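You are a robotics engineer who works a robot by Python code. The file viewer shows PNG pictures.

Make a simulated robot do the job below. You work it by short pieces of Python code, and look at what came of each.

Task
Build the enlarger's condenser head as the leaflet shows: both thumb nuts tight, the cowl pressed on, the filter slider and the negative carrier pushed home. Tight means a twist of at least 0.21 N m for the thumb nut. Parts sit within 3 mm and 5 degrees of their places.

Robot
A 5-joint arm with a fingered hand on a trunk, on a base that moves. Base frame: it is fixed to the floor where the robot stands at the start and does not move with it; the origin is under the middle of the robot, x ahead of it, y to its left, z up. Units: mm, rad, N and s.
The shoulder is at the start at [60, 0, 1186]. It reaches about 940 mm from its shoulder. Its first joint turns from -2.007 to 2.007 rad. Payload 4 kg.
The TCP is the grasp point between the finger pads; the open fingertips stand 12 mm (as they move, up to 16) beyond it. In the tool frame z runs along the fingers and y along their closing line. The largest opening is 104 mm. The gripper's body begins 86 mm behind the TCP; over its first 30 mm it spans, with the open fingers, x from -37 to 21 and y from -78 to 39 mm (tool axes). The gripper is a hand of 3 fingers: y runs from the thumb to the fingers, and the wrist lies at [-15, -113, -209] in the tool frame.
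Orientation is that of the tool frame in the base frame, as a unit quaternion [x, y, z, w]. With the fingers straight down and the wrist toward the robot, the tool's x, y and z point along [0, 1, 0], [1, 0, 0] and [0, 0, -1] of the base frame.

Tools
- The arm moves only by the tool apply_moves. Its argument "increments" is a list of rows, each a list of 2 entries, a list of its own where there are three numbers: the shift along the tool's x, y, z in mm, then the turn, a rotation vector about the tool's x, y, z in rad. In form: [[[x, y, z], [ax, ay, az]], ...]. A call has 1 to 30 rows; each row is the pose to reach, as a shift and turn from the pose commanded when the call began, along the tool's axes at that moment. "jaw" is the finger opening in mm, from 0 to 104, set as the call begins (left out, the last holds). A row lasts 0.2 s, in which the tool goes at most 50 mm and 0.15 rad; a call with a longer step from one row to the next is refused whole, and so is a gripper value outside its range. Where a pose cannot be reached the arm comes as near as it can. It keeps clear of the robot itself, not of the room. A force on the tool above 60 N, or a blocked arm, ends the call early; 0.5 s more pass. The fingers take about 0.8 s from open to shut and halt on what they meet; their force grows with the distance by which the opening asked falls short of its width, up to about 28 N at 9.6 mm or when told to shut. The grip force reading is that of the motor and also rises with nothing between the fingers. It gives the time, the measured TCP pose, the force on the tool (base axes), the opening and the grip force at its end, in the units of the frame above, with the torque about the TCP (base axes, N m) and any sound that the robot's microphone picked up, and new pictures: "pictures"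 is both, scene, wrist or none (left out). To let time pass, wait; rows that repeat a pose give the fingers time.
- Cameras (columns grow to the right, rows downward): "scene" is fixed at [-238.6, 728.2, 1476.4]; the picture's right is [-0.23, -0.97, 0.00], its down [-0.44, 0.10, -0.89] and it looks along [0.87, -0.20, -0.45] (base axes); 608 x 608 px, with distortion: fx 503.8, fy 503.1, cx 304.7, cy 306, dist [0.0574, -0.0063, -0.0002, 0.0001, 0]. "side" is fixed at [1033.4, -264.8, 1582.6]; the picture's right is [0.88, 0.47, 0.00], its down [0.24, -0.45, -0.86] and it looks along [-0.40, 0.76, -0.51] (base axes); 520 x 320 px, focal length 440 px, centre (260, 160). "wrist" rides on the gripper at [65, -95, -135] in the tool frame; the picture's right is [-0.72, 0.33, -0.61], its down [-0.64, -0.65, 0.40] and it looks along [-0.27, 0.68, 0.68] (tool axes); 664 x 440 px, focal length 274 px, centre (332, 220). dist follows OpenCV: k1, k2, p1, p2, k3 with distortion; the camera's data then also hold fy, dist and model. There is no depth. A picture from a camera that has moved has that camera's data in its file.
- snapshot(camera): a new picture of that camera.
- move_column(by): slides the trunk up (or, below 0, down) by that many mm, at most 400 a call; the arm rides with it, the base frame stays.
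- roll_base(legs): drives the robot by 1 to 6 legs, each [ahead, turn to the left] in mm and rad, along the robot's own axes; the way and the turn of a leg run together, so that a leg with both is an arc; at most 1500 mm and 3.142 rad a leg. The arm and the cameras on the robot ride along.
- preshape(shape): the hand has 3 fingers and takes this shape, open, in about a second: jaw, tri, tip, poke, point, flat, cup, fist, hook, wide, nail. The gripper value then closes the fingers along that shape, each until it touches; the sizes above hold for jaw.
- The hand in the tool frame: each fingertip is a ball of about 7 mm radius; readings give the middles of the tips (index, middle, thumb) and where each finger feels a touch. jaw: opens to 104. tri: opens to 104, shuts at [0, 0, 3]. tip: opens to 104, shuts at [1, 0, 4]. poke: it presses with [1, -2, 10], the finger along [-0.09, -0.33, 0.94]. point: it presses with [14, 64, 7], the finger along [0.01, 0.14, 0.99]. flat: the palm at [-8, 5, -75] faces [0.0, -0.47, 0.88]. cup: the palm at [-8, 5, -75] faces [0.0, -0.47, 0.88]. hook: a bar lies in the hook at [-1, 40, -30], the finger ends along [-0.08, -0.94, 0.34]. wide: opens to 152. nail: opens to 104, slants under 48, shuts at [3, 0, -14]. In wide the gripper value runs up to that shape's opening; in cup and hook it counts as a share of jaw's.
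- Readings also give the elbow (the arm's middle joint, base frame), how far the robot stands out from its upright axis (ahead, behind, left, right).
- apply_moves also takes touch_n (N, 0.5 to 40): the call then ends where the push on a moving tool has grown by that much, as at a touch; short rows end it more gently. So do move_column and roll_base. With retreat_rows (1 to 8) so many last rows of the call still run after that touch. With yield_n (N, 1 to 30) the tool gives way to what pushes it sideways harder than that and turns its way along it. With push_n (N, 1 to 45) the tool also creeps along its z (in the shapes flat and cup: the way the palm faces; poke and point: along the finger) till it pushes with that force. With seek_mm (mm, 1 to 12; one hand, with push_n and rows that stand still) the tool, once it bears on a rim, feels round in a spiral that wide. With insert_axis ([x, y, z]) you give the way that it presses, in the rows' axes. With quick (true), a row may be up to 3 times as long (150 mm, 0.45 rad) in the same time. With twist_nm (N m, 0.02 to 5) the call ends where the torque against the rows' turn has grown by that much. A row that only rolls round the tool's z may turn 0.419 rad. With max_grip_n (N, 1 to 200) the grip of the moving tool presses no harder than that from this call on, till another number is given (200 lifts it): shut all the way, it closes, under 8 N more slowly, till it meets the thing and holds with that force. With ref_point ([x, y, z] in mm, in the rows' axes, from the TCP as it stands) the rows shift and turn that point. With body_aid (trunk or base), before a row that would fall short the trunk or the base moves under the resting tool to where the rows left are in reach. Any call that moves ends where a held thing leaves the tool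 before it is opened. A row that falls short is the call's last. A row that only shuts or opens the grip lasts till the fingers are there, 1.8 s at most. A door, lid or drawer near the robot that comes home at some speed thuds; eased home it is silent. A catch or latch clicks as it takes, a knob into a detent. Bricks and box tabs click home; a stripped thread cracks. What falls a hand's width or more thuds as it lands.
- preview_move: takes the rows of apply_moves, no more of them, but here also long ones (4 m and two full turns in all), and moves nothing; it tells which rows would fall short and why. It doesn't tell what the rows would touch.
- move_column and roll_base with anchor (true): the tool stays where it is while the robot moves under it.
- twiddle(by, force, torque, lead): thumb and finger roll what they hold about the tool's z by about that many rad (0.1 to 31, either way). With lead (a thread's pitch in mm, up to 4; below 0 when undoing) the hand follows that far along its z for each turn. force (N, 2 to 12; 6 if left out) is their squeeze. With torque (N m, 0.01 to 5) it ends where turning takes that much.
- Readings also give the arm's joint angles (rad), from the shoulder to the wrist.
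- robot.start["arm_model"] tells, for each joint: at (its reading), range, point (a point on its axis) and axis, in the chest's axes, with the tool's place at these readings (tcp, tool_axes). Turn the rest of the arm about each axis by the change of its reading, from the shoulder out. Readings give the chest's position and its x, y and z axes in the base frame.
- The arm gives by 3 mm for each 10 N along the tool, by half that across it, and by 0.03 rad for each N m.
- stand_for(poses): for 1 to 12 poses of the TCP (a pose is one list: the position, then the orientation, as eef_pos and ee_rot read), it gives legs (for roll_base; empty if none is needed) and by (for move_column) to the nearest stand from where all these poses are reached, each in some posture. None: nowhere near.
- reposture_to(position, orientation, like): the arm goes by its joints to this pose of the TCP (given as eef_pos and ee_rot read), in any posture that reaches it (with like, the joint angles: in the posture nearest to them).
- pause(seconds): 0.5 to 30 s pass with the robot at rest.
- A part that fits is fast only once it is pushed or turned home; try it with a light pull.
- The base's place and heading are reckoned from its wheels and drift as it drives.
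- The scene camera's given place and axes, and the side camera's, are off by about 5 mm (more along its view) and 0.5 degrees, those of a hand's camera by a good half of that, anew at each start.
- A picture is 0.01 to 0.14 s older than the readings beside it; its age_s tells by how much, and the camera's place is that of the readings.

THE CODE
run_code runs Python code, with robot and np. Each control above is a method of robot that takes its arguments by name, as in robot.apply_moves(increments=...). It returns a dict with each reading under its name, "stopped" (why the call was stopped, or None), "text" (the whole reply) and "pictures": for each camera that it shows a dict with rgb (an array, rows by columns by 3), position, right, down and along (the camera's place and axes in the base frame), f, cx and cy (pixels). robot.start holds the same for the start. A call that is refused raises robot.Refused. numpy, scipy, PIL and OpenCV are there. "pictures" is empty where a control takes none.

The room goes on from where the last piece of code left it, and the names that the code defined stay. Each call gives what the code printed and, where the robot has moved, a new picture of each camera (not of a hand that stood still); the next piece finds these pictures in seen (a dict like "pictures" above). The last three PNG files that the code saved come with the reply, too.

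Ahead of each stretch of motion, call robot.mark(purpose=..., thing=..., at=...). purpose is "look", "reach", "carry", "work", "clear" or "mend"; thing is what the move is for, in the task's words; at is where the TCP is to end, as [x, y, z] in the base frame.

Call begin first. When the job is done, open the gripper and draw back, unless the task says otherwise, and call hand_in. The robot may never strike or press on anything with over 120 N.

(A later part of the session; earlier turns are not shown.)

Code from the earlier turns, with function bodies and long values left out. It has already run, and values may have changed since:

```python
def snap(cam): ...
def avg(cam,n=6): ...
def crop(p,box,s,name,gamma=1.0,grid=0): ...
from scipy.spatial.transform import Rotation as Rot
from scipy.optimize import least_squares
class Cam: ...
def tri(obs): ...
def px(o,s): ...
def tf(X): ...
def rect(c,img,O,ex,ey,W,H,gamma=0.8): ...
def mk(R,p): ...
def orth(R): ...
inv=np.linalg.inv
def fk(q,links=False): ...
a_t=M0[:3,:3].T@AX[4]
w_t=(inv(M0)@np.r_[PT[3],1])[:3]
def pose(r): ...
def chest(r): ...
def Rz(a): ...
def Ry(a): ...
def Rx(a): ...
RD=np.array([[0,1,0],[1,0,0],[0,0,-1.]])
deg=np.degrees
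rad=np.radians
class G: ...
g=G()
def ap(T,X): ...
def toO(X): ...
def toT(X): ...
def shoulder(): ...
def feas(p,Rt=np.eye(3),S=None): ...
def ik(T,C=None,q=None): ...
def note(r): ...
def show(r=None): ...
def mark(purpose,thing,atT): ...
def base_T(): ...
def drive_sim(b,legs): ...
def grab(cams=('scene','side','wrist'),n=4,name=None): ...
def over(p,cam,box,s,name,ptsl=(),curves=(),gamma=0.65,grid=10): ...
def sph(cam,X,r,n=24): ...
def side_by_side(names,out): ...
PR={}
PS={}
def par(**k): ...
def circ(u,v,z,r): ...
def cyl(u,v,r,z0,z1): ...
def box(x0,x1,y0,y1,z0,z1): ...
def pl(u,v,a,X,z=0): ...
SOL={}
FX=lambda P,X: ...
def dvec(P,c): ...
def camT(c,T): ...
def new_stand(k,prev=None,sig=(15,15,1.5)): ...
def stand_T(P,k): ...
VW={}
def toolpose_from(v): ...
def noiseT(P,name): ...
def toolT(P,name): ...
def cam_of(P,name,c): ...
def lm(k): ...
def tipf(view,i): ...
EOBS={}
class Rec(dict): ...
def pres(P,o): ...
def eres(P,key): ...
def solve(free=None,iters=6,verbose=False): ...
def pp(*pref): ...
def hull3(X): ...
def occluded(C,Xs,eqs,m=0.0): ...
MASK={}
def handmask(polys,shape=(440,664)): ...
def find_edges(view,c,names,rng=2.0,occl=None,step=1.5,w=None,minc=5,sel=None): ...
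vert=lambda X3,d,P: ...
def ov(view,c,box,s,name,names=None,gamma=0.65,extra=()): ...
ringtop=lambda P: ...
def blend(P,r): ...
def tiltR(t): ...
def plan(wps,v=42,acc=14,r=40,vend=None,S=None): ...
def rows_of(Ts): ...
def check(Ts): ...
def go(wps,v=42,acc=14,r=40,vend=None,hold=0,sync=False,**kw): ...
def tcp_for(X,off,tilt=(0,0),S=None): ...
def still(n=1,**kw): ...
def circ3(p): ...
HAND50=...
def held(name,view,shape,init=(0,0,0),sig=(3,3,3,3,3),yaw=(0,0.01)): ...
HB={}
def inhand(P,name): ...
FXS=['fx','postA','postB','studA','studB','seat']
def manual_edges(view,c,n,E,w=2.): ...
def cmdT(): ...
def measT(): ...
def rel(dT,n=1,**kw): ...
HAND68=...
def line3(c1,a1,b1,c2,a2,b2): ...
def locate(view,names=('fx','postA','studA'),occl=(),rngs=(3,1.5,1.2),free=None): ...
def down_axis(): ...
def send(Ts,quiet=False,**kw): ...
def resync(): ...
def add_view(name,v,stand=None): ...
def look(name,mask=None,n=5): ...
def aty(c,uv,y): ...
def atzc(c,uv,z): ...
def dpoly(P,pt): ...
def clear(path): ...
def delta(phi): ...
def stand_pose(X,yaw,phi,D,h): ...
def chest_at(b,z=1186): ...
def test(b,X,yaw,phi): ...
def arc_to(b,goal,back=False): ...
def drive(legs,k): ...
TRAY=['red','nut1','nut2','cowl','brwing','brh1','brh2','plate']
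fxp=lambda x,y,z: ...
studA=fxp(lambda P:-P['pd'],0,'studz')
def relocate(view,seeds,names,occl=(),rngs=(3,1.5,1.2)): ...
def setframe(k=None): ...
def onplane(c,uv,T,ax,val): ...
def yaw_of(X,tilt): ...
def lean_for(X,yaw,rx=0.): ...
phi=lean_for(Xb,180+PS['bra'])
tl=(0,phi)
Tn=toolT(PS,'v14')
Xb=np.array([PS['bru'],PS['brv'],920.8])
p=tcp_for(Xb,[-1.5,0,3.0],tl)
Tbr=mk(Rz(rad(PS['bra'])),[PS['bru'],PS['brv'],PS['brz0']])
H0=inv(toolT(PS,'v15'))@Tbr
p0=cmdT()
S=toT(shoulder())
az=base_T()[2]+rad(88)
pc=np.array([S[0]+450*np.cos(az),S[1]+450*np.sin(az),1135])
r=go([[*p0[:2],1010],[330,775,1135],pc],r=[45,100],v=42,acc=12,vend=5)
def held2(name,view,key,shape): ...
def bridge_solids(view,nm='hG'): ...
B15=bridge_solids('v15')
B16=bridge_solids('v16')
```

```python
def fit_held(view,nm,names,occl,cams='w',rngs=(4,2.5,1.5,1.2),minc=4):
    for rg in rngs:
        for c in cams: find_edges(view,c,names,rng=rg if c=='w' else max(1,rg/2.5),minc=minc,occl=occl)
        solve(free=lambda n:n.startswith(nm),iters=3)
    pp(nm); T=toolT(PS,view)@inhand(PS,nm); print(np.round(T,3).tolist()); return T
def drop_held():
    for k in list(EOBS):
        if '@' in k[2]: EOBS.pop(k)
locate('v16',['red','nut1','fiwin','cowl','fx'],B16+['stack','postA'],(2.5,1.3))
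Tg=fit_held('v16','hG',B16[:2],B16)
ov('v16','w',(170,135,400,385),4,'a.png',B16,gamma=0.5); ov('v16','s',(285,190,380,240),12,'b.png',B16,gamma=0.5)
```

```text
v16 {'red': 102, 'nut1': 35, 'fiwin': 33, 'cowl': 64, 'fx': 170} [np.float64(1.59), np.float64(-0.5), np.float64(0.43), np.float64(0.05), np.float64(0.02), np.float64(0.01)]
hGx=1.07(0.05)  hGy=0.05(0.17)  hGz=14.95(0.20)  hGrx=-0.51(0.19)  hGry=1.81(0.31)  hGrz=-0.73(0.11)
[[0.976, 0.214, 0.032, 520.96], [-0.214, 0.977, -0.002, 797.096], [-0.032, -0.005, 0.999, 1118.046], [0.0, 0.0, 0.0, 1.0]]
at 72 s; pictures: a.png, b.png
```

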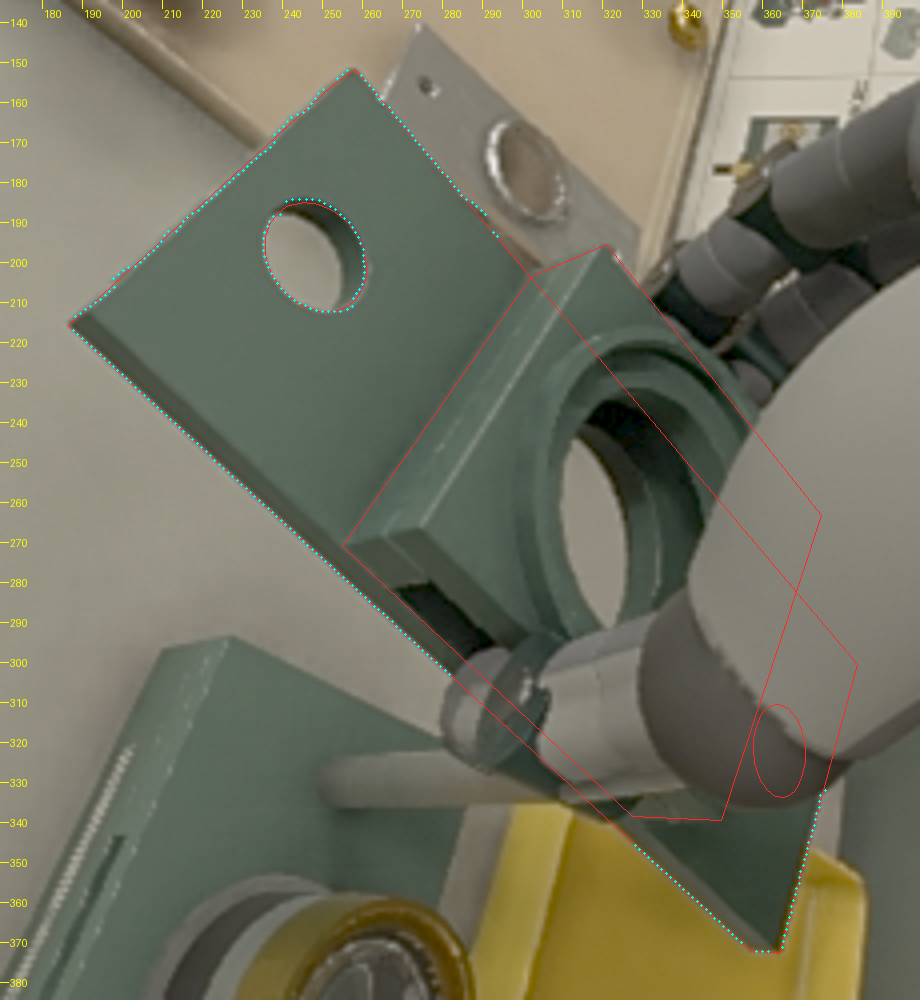

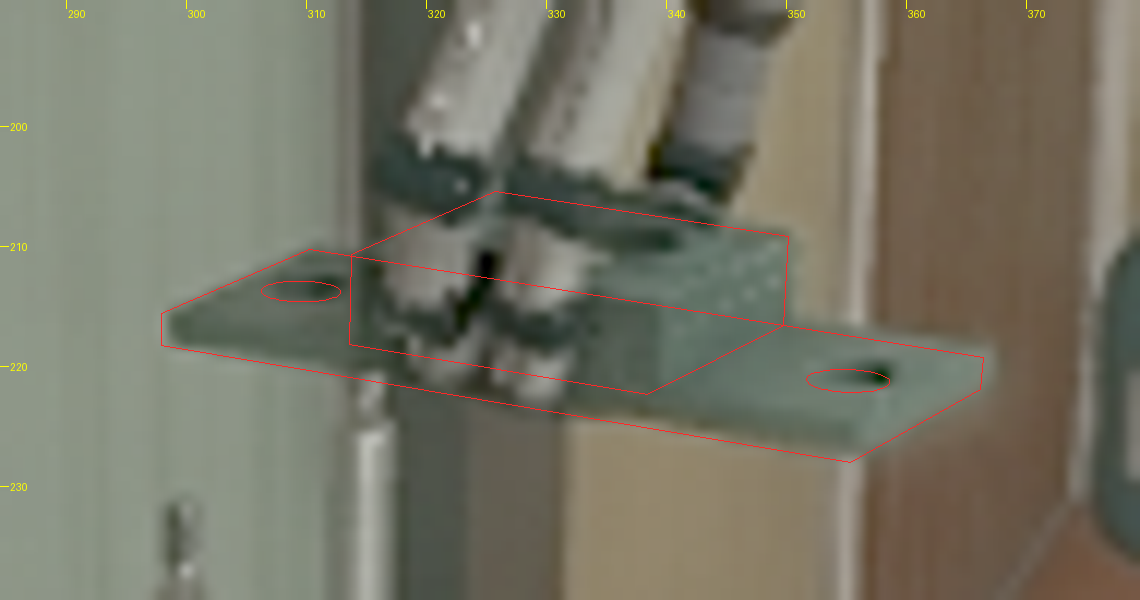

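```python
drop_held()
def tilt_for(H):
    """tool tilt that makes the held part level"""
    zp=H[:3,2]; s=least_squares(lambda t:(RD@tiltR(t)@zp)[:2],[0,0]); return s.x
def stand_for_tool(T,vc=None,D=None,h=0.):
    R=T[:3,:3]; a=R@a_t; an=a[:2]/np.linalg.norm(a[:2]); wr=ap(T,w_t)[:2]; e=60*np.array([np.cos(h),np.sin(h)])
    s=(wr[1]-e[1]-vc)/an[1] if D is None else D-(T[:2,3]-wr)@an
    return np.r_[wr-an*s-e,h]
def one_arc(b,P,back=False):
    d=P[:2]-b[:2]; ch=np.arctan2(d[1],d[0])+(np.pi if back else 0); t=2*((ch-b[2]+np.pi)%(2*np.pi)-np.pi); L=np.linalg.norm(d)*((t/2)/np.sin(t/2) if abs(t)>1e-6 else 1)
    return [[float(-L if back else L),float(t)]]
H=inhand(PS,'hG'); print(deg(tilt_for(H)))
Tgoal=mk(Rz(rad(-90+PS['fxa'])),[PS['fxu'],PS['fxv'],1001])@inv(H)
h=rad(-13)
for _ in range(5):
    goal=stand_for_tool(Tgoal,vc=285,h=h); legs=one_arc(base_T(),goal,True); h=base_T()[2]+legs[0][1]
path=drive_sim(base_T(),legs); print(goal,deg(h),legs,clear(path),ik(inv(g.T_TO)@Tgoal,chest_at(goal)))
tc=ap(inv(mk(Rz(base_T()[2]),[*base_T()[:2],0])),cmdT()); print([ap(mk(Rz(b[2]),[*b[:2],0]),tc) for b in path[::10]])
assert clear(path)>312
r=drive(legs,3)
look('v17',HAND50); B17=bridge_solids('v17')
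ov('v17','w',(0,0,664,440),2.2,'a.png',['red','nut1','cowl','plate']+FXS+B17,gamma=0.55)
```

```text
[  1.66 -11.48]
[368.79 285.    -0.25] -14.473370103102688 [[-641.121818152601, -1.4057663354251275]] 320.09815802841956 (array([-1.57,  0.64,  1.67,  0.19, -0.34]), np.float64(0.007786753720473254))
[array([ 519.33,  793.13, 1135.  ]), array([ 540.  ,  776.48, 1135.  ]), array([ 553.67,  753.72, 1135.  ]), array([ 558.67,  727.65, 1135.  ]), array([ 554.39,  701.45, 1135.  ])]
t 76.6 TCP(T) [ 560.3   709.83 1134.9 ] yaw 85.7 z [0.195, -0.012, -0.981] F [0.0, -0.5, -1.6] M [0.01, 0.0, 0.0] w 47.0 gf 21.5 stop None
    touch : [[5.0, 28.3, 4.3], [-11.4, 27.8, 4.0], [-0.5, -30.3, 1.3]]
    cut short : leg 1
base [362.02 298.54] -16.180924219200094 [286.0, 286.0, 517.0, 326.0]
at 77 s; pictures: scene, wrist, side, a.png
```

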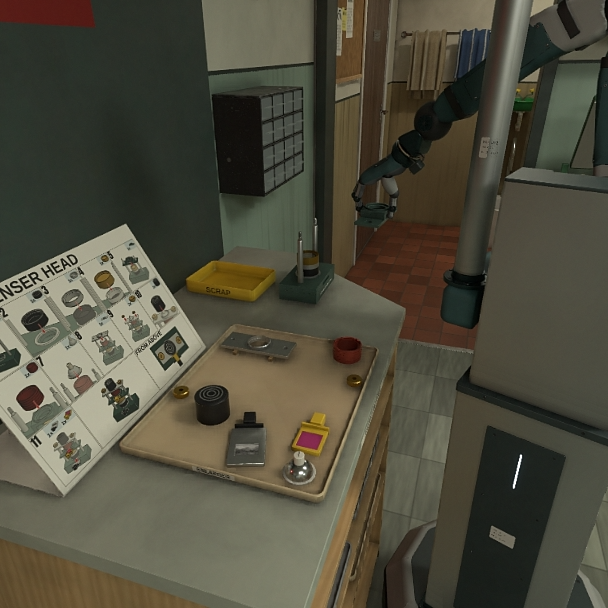

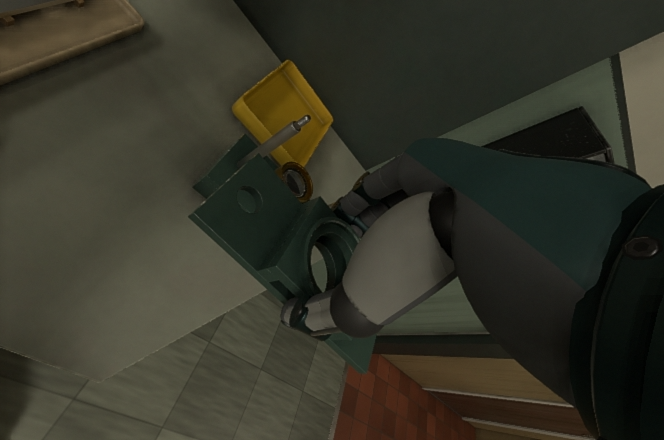

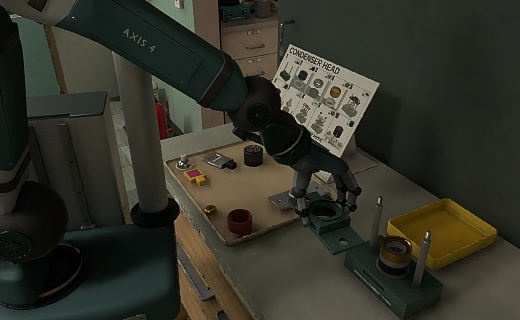

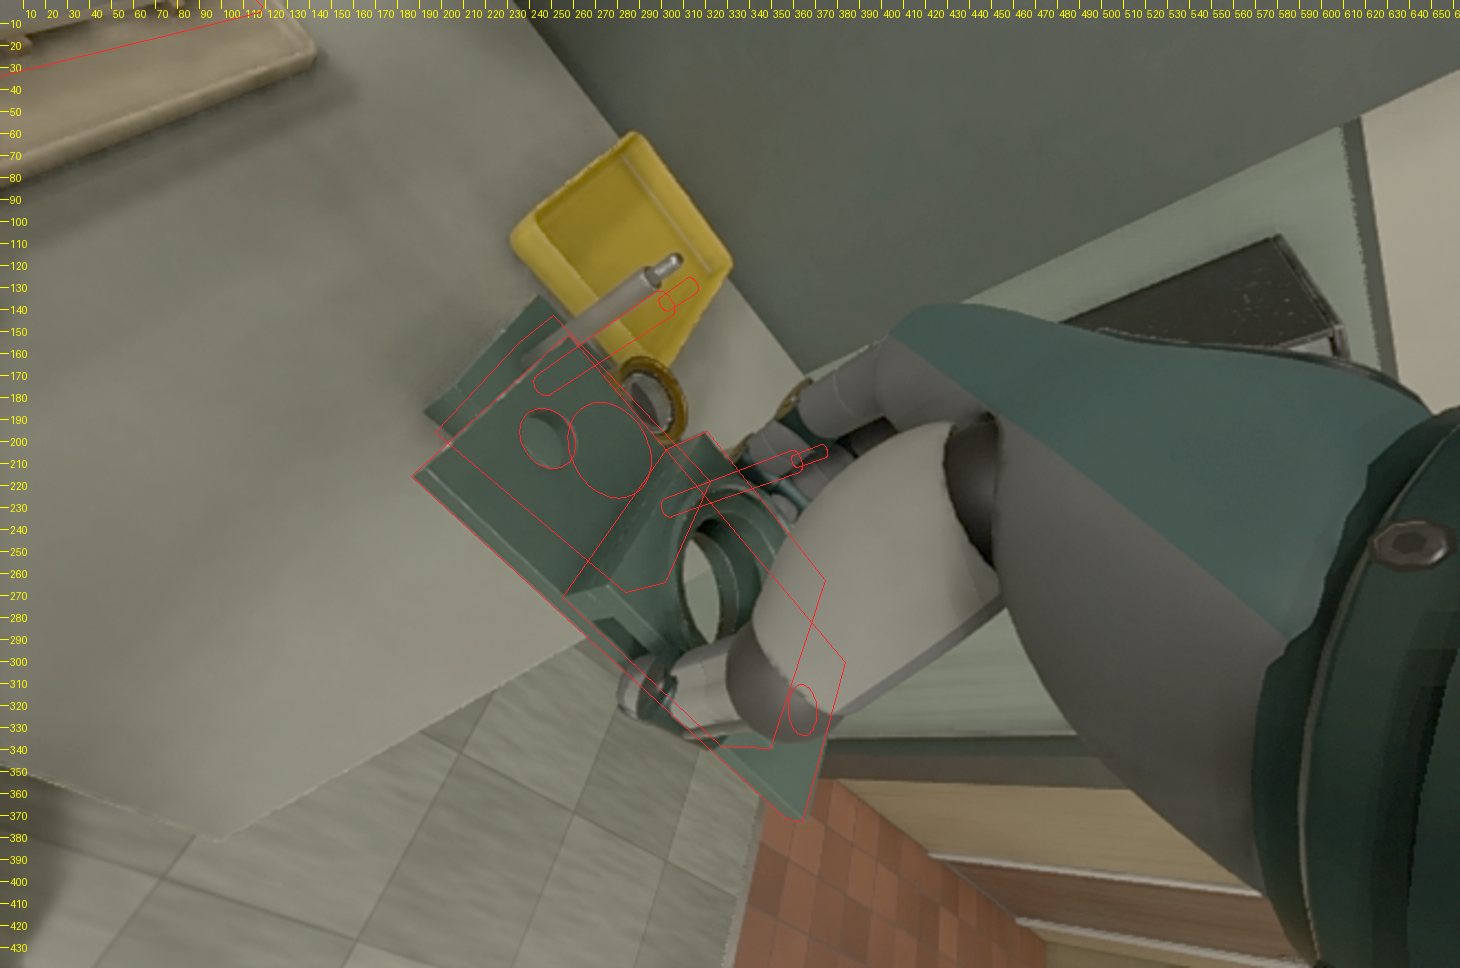

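```python
wq=px((0,0),2.2)
cA=fxp(lambda P:-P['fxl'],lambda P:P['fxw'],'fxz'); cAf0=lambda P:FX(P,np.array([[-P['fxl'],-P['fxw'],P['zt']+2]]))[0]
PS['stz']=1000.5
def relocate(view,seeds,names,occl=(),rngs=(3,1.5,1.2),heldn=(),heldocc=()):
    k=VW[view]['stand']; fr=lambda n:n in(f'o{k}u',f'o{k}v',f'o{k}a') or n.startswith('n'+view+'_')
    if seeds:
        obs=[(view,s[2] if len(s)>2 else 'w',s[0],s[1],2.0) for s in seeds]
        Pn=least_squares(lambda x:np.r_[np.concatenate([pres({**PS,f'o{k}u':x[0],f'o{k}v':x[1],f'o{k}a':x[2]},o) for o in obs]),(x[2]-PR[f'o{k}a'][0])/2],[PS[f'o{k}u'],PS[f'o{k}v'],PS[f'o{k}a']])
        PS[f'o{k}u'],PS[f'o{k}v'],PS[f'o{k}a']=Pn.x; print('seed res',np.round(Pn.fun*2,1))
    for rg in rngs:
        c=find_edges(view,'w',list(names),rng=rg,minc=3,occl=list(names)+list(occl))
        for cc in 'sd':
            if heldn: find_edges(view,cc,list(heldn),rng=max(1,rg/2),minc=4,occl=list(heldocc))
        solve(iters=3,free=fr)
    print(c); pp(f'o{k}'); setframe(k)
relocate('v17',[(studA,wq(678,260)),(cA,wq(541,296)),(cAf0,wq(422,411))],['fx','postA','studA'],occl=B17,heldn=B17[:3],heldocc=B17)
ov('v17','w',(170,90,400,385),4,'a.png',FXS+B17,gamma=0.5); ov('v17','d',(290,170,390,270),10,'b.png',B17,gamma=0.5); ov('v17','s',(335,185,410,240),12,'c.png',B17,gamma=0.5)
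def part_pose_at(Xp,H,tilt):
    p=tcp_for(Xp,H[:3,3],tilt); T=g.T_TO@feas(toO(p),tiltR(tilt)); Tp=T@H; return p,Tp
tl=tilt_for(H); p,Tp=part_pose_at([PS['fxu'],PS['fxv'],1001],H,tl); print(p,deg(np.arctan2(Tp[1,0],Tp[0,0])))
```

```text
seed res [ 0.2 -0.5  0.3  0.  -0.3  0.5  0. ]
{'fx': 66, 'postA': 71, 'studA': 14}
o3u=15.43(1.43)  o3v=-6.56(0.83)  o3a=-1.46(0.16)
base [366.46 295.12] -17.04 clear 316
[ 585.41  880.01 1015.85] -90.37061059133795
at 77 s; pictures: a.png, b.png, c.png
```

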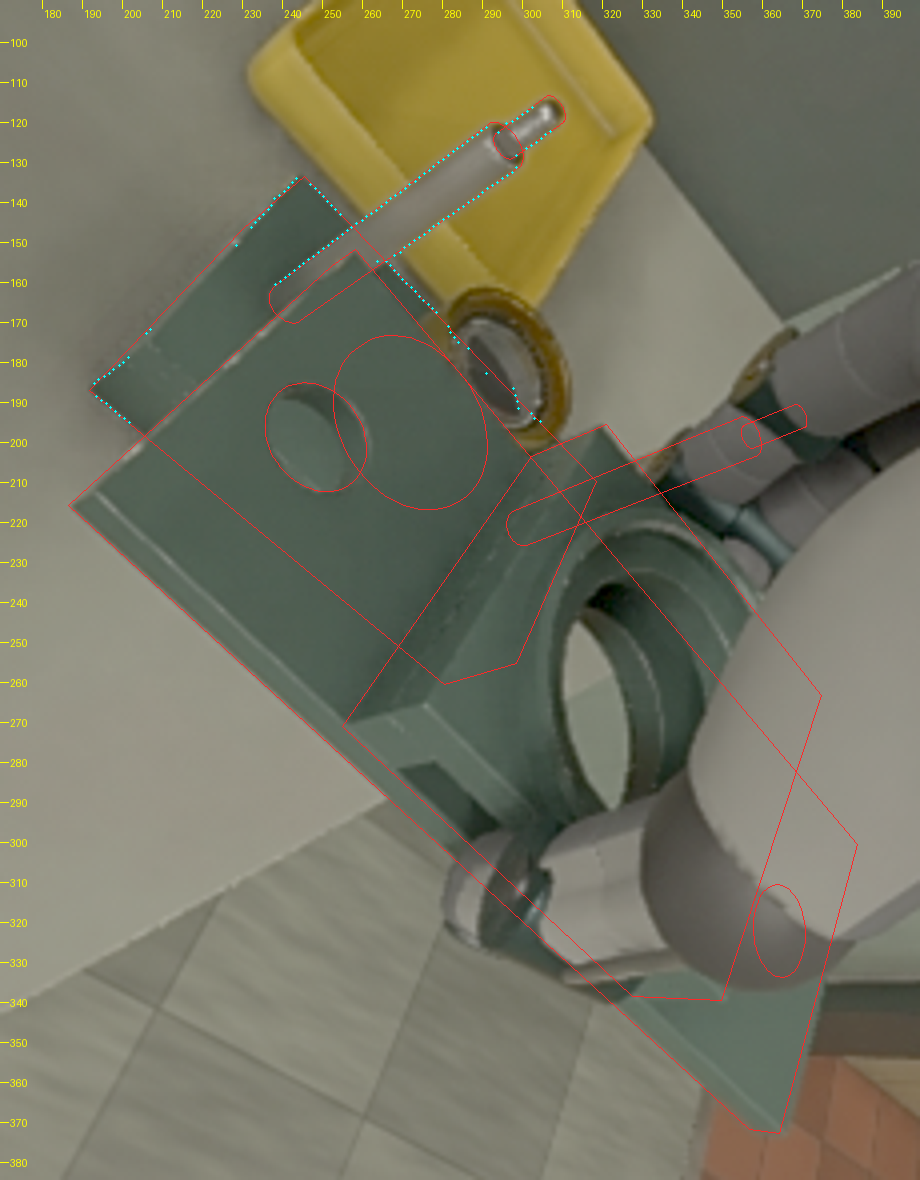

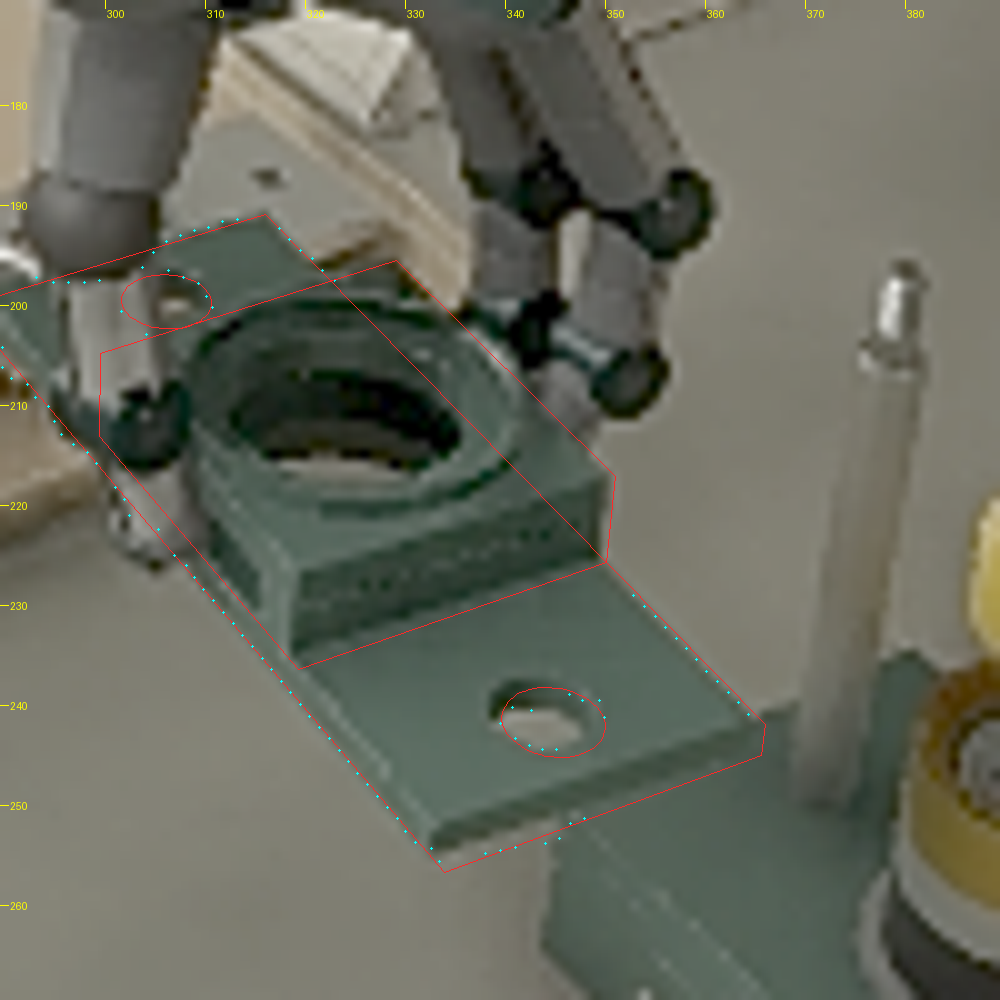

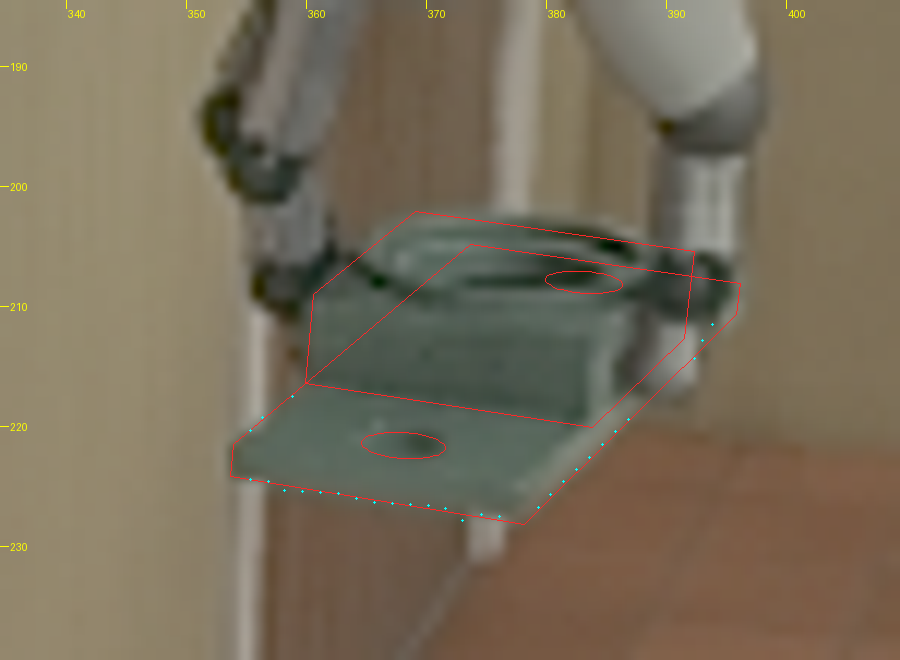

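```python
drop_held()
p,Tp=part_pose_at([PS['fxu'],PS['fxv'],1091],H,tl)
g.cmd[:3,3]=VW['v17']['T'][:3,3]
r=go([[*p[:2],1128,*tl],[*p,*tl]],r=25,v=36,acc=10,vend=4,hold=1)
look('v18',HAND50); B18=bridge_solids('v18')
ov('v18','w',(150,130,400,385),4,'a.png',FXS+B18,gamma=0.5); ov('v18','d',(355,160,460,260),10,'b.png',FXS+B18,gamma=0.5); ov('v18','s',(275,195,345,255),13,'c.png',FXS+B18,gamma=0.5)
```

```text
t 78.7 TCP(T) [ 584.57  879.16 1106.  ] yaw 89.6 z [0.194, -0.024, -0.981] F [1.0, 0.1, -1.7] M [-0.03, -0.01, -0.02] w 47.0 gf 21.8 stop None
    touch : [[5.1, 27.1, 3.6], [-10.4, 27.7, 4.2], [0.1, -30.6, 0.6]]
    joints allow a turn about the tool's z of : [0.0, 0.0]
    err [ 0.8  -0.85 -0.29] [-0.0036, 0.0052, 0.0094] rows 10
at 79 s; pictures: scene, wrist, side, a.png, b.png, c.png
```

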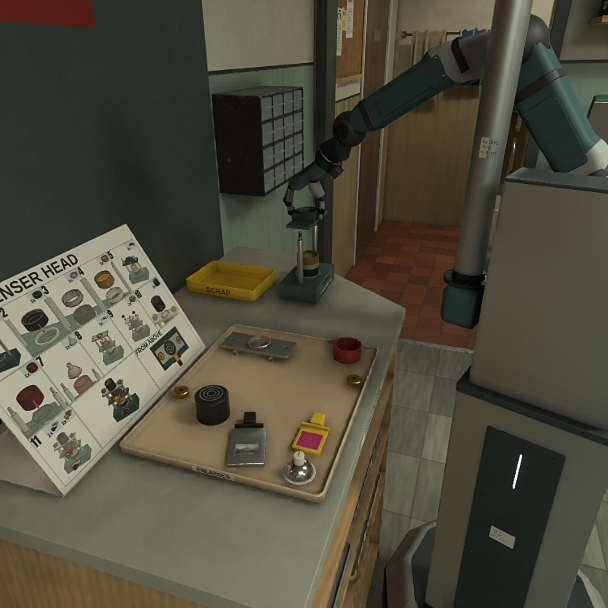

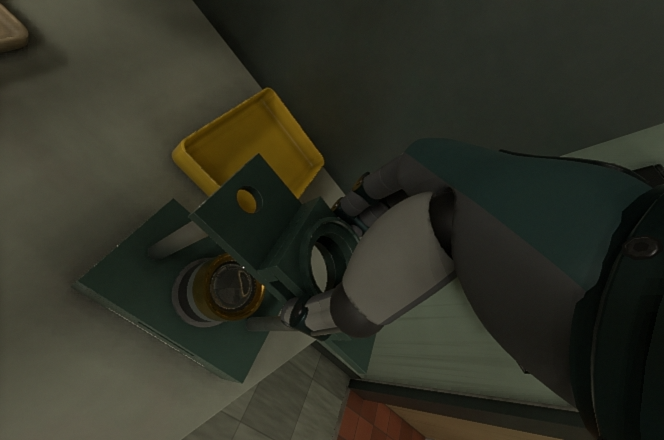

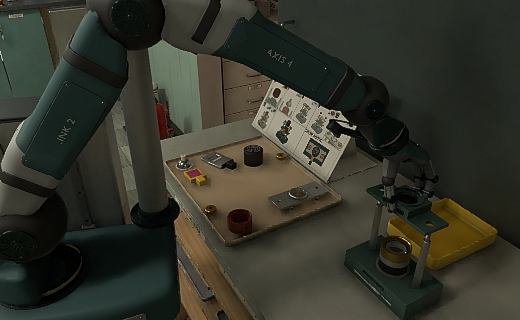

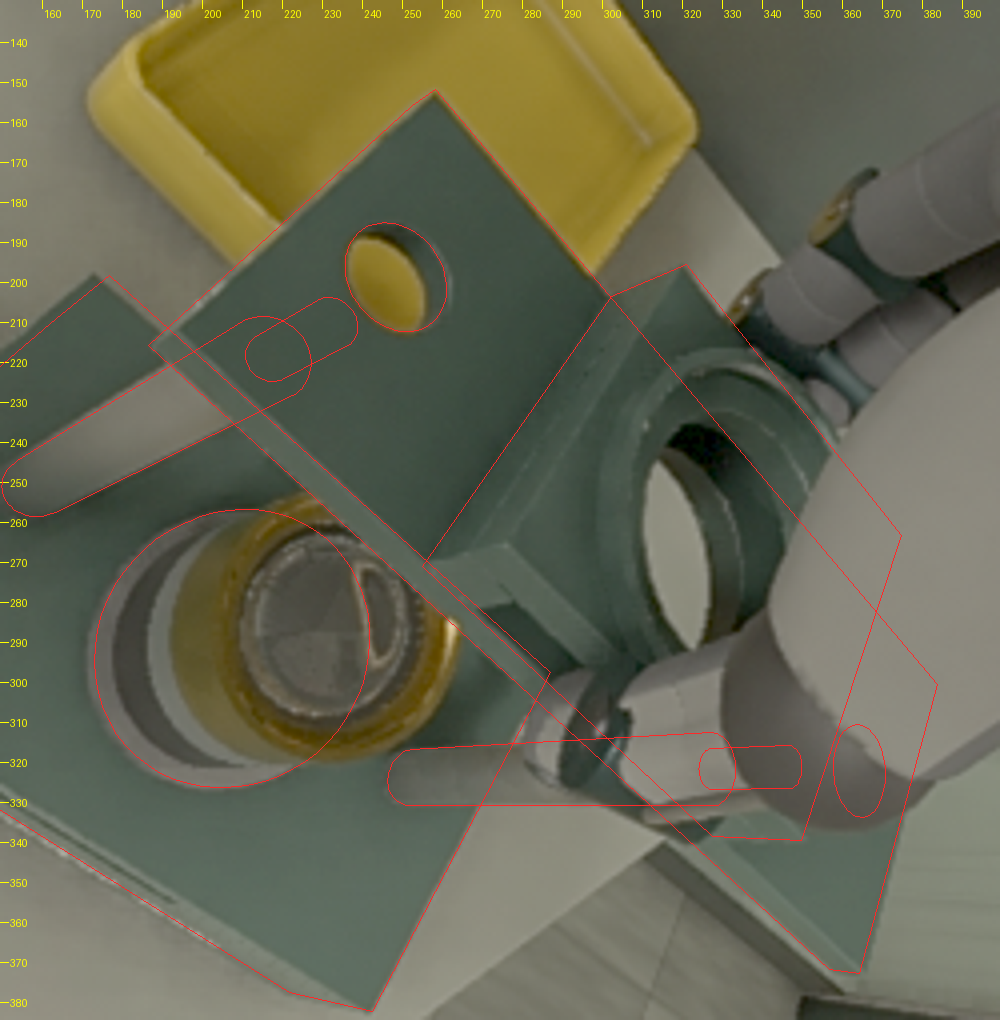

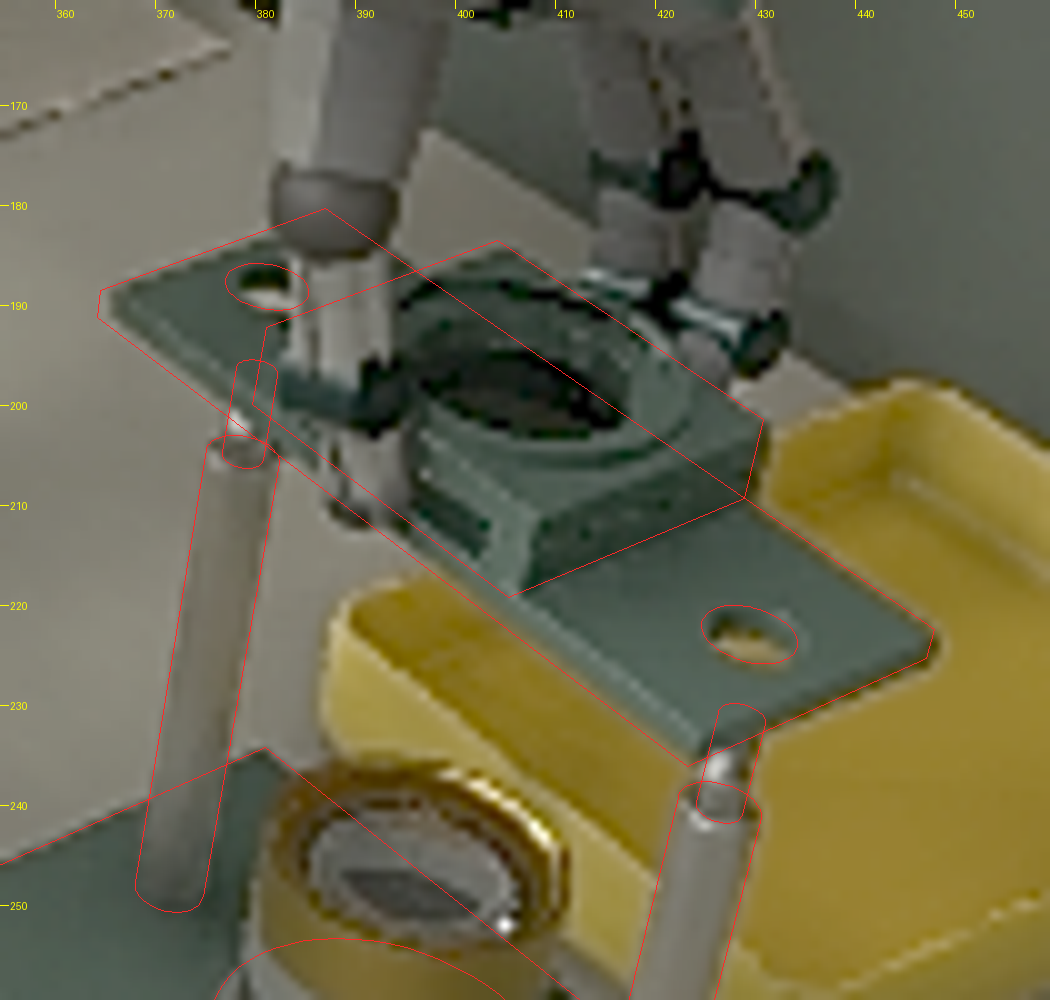

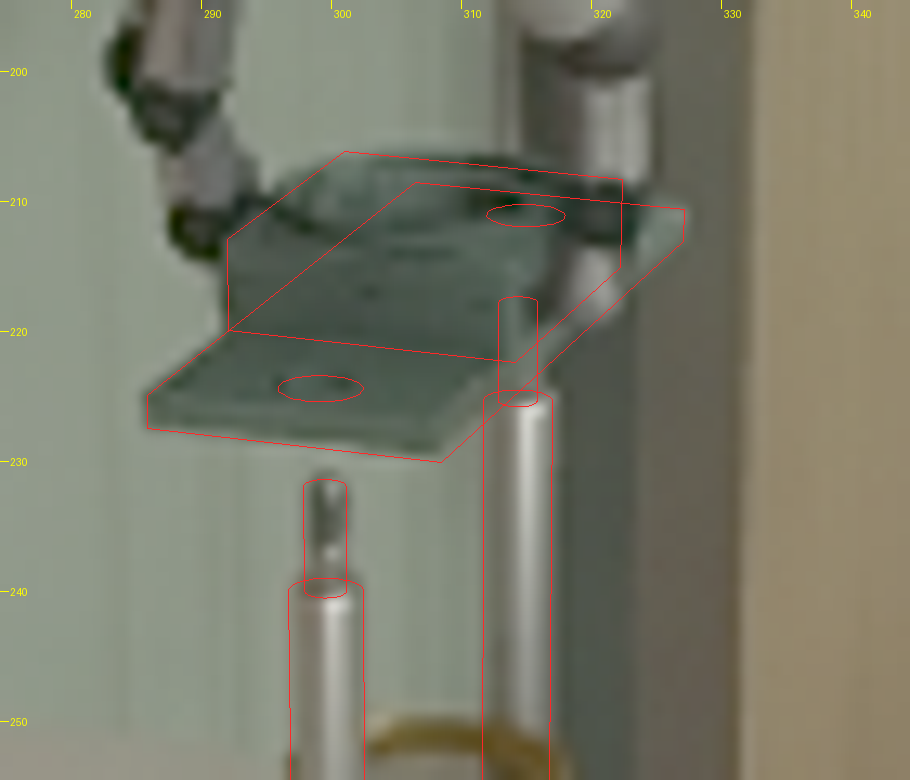

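```python
MASK['v18','d']=handmask([[(380,160),(397,160),(396,212),(386,214),(379,200)],[(410,160),(440,160),(438,198),(420,198)]],(320,520))
MASK['v18','s']=handmask([[(280,195),(296,195),(296,215),(286,216)],[(313,195),(327,195),(324,219),(315,221)]],(608,608))
fr=lambda n:n.startswith('o3') or n.startswith('nv18_') or n.startswith('hG')
for rg in (3,2,1.3,1.2):
    find_edges('v18','w',['fx','postA','postB','seat'],rng=rg,minc=3,occl=B18+['stack','postA','postB'])
    find_edges('v18','w',B18[:2],rng=min(rg,1.5),minc=4,occl=B18)
    for c in 'sd': find_edges('v18',c,B18[:1] if c=='s' else B18[:3],rng=1.0,minc=4,occl=B18)
    solve(free=fr,iters=3)
pp('o3','hG'); print([round(PS[f'nv18_{i}'],2) for i in range(6)]); setframe()
H=inhand(PS,'hG'); Tg=toolT(PS,'v18')@H
def rep(Tg):
    print('centre',Tg[:3,3],'yaw %.2f'%deg(np.arctan2(Tg[1,0],Tg[0,0])),'normal',np.round(Tg[:3,2],4).tolist())
    for s_ in(-1,1): print('  hole-post',ap(Tg,[0,s_*PS['pd'],0])-FX(PS,np.array([[s_*PS['pd'],0,PS['studz']]]))[0])
rep(Tg)
ov('v18','w',(60,130,400,400),3.5,'a.png',FXS+B18,gamma=0.5); ov('v18','d',(355,160,460,260),10,'b.png',FXS+B18,gamma=0.5); ov('v18','s',(275,195,345,255),13,'c.png',FXS+B18,gamma=0.5)
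```

```text
hGx=0.40(0.04)  hGy=-0.51(0.11)  hGz=14.59(0.14)  hGrx=-0.72(0.11)  hGry=0.41(0.19)  hGrz=-0.62(0.08)  o3u=11.38(1.18)  o3v=-5.01(0.43)  o3a=-1.87(0.12)
[np.float64(0.94), np.float64(0.78), np.float64(-0.38), np.float64(-0.12), np.float64(-0.24), np.float64(-0.08)]
base [362.28 296.71] -17.45 clear 315
centre [ 587.2   879.39 1091.45] yaw -91.31 normal [0.0052, 0.0175, 0.9998]
  hole-post [-0.12  1.22 12.91]
  hole-post [-0.16 -1.71 12.33]
at 79 s; pictures: a.png, b.png, c.png
```

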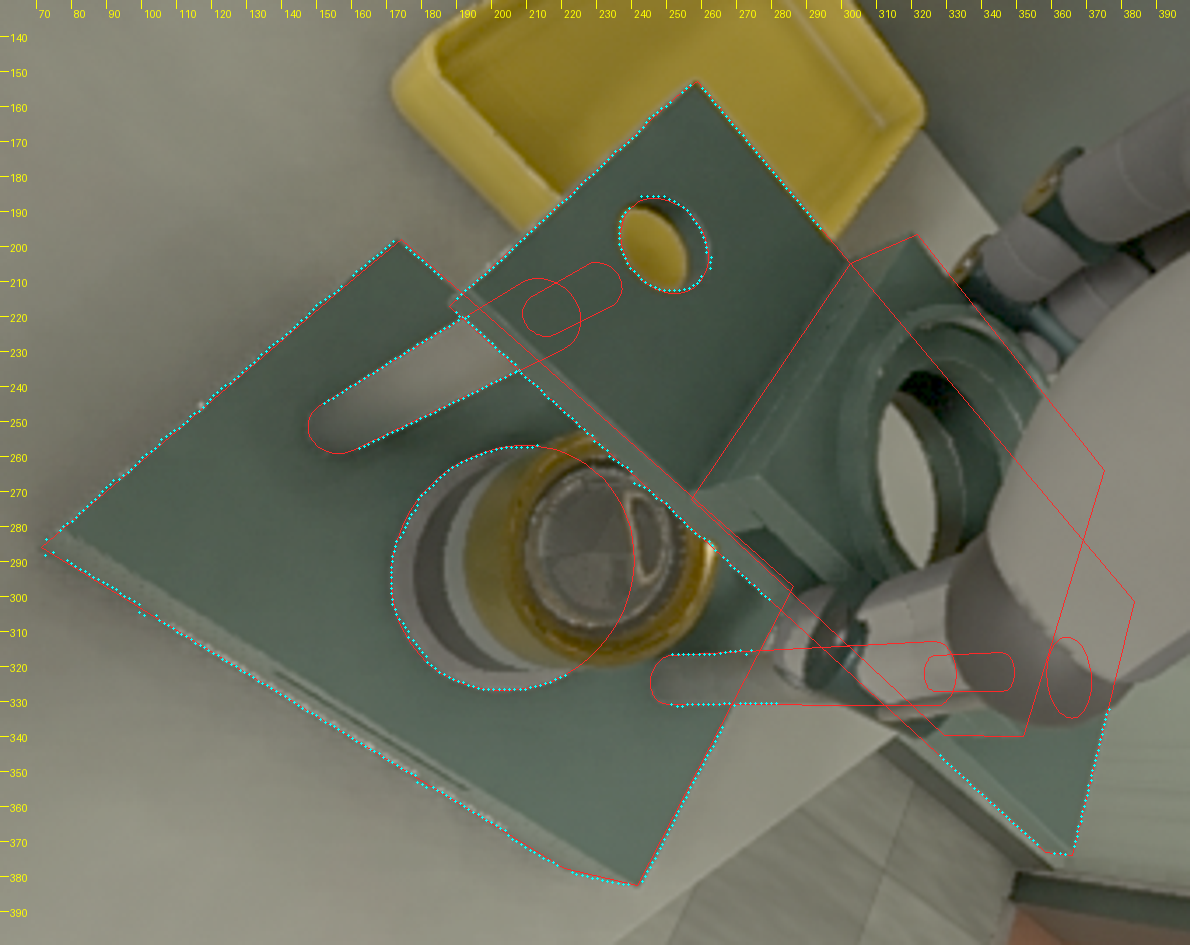

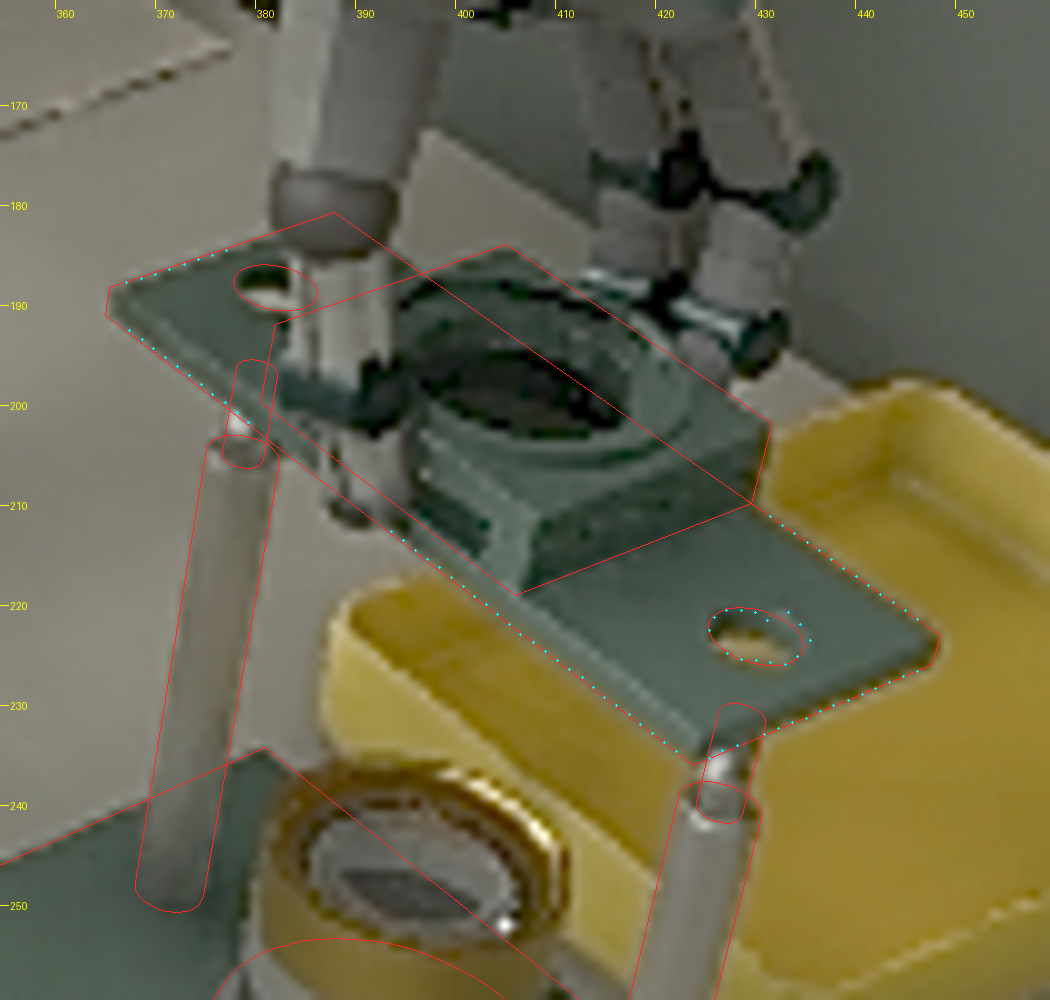

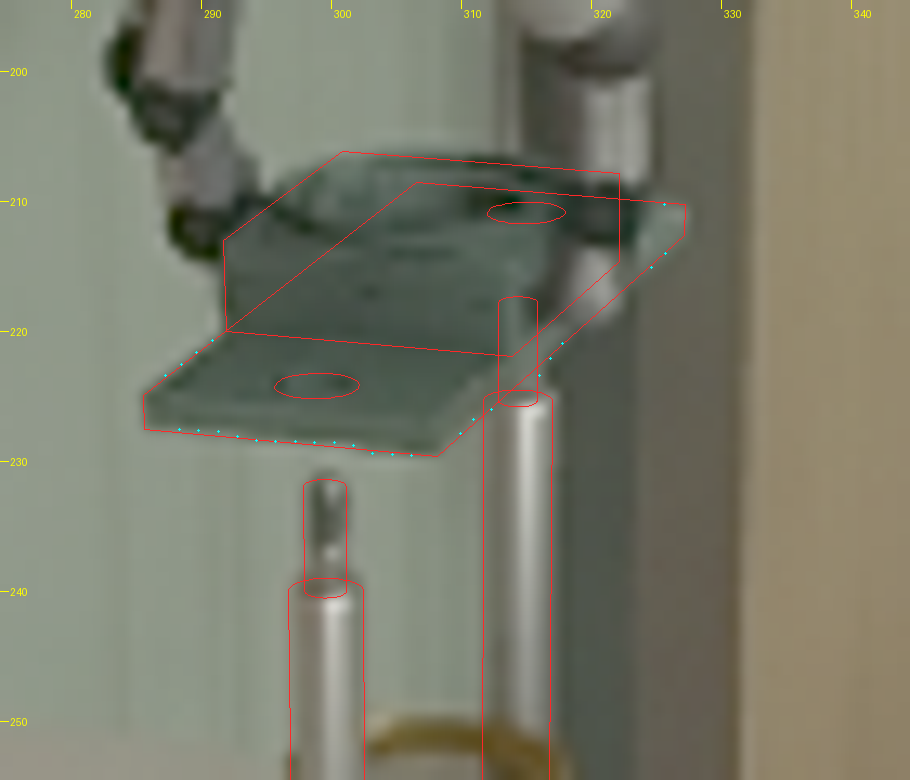

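```python
drop_held()
def servo_target(Tcur_part,Ttool,Xgoal,yawgoal,wy=3.,wx=1.,wyy=1.):
    """new tilt and commanded TCP so that the held part goes to Xgoal/yaw, working from the measured poses (differences only)"""
    Hh=inv(Ttool)@Tcur_part; p0=cmdT(); F0=g.T_TO@feas(toO(p0),tiltR(g.tilt))
    def pred(x):
        F=g.T_TO@feas(toO(x[:3]),tiltR(x[3:])); return mk(F[:3,:3]@F0[:3,:3].T@Ttool[:3,:3],Ttool[:3,3]+x[:3]-p0)@Hh
    def f(x):
        T=pred(x); rv=deg(Rot.from_matrix(Rz(rad(yawgoal)).T@T[:3,:3]).as_rotvec()); return np.r_[(T[:3,3]-Xgoal)*10,rv*[wx,wyy,wy]]
    x=least_squares(f,np.r_[p0,g.tilt]).x; return x,pred(x)
Tt=toolT(PS,'v18')
x,Tp=servo_target(Tg,Tt,np.array([PS['fxu'],PS['fxv'],1066]),-90+PS['fxa']); print(x[:3],deg(x[3:])); rep(Tp)
r=go([[*x[:2],cmdT()[2]-6,*x[3:]],x],r=3,v=6,acc=4,touch_n=4)
look('v19',HAND50); B19=bridge_solids('v19')
MASK['v19','d']=np.roll(MASK['v18','d'],(9,-2),(0,1)); MASK['v19','s']=np.roll(MASK['v18','s'],9,0)
ov('v19','w',(190,150,310,250),10,'a.png',FXS+B19,gamma=0.5); ov('v19','d',(355,170,460,270),10,'b.png',FXS+B19,gamma=0.5)
```

```text
[ 585.33  879.99 1080.36] [  0.91 -12.66]
centre [ 587.34  879.64 1066.  ] yaw -90.00 normal [-0.0155, 0.0044, 0.9999]
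  hole-post [  0.01   0.07 -13.76]
  hole-post [ -0.01  -0.07 -11.89]
t 80.4 TCP(T) [ 585.9   878.61 1081.2 ] yaw 90.8 z [0.216, -0.014, -0.976] F [-0.2, 0.6, -1.9] M [0.03, -0.06, -0.04] w 46.6 gf 21.6 stop None
    touch : [[6.7, 27.6, 3.2], [-11.2, 28.0, 4.1], [0.1, -30.4, 1.1]]
    joints allow a turn about the tool's z of : [0.0, 0.0]
    err [-0.71 -1.41 -0.68] [0.0027, 0.003, 0.0019] rows 6
at 80 s; pictures: scene, wrist, side, a.png, b.png
```

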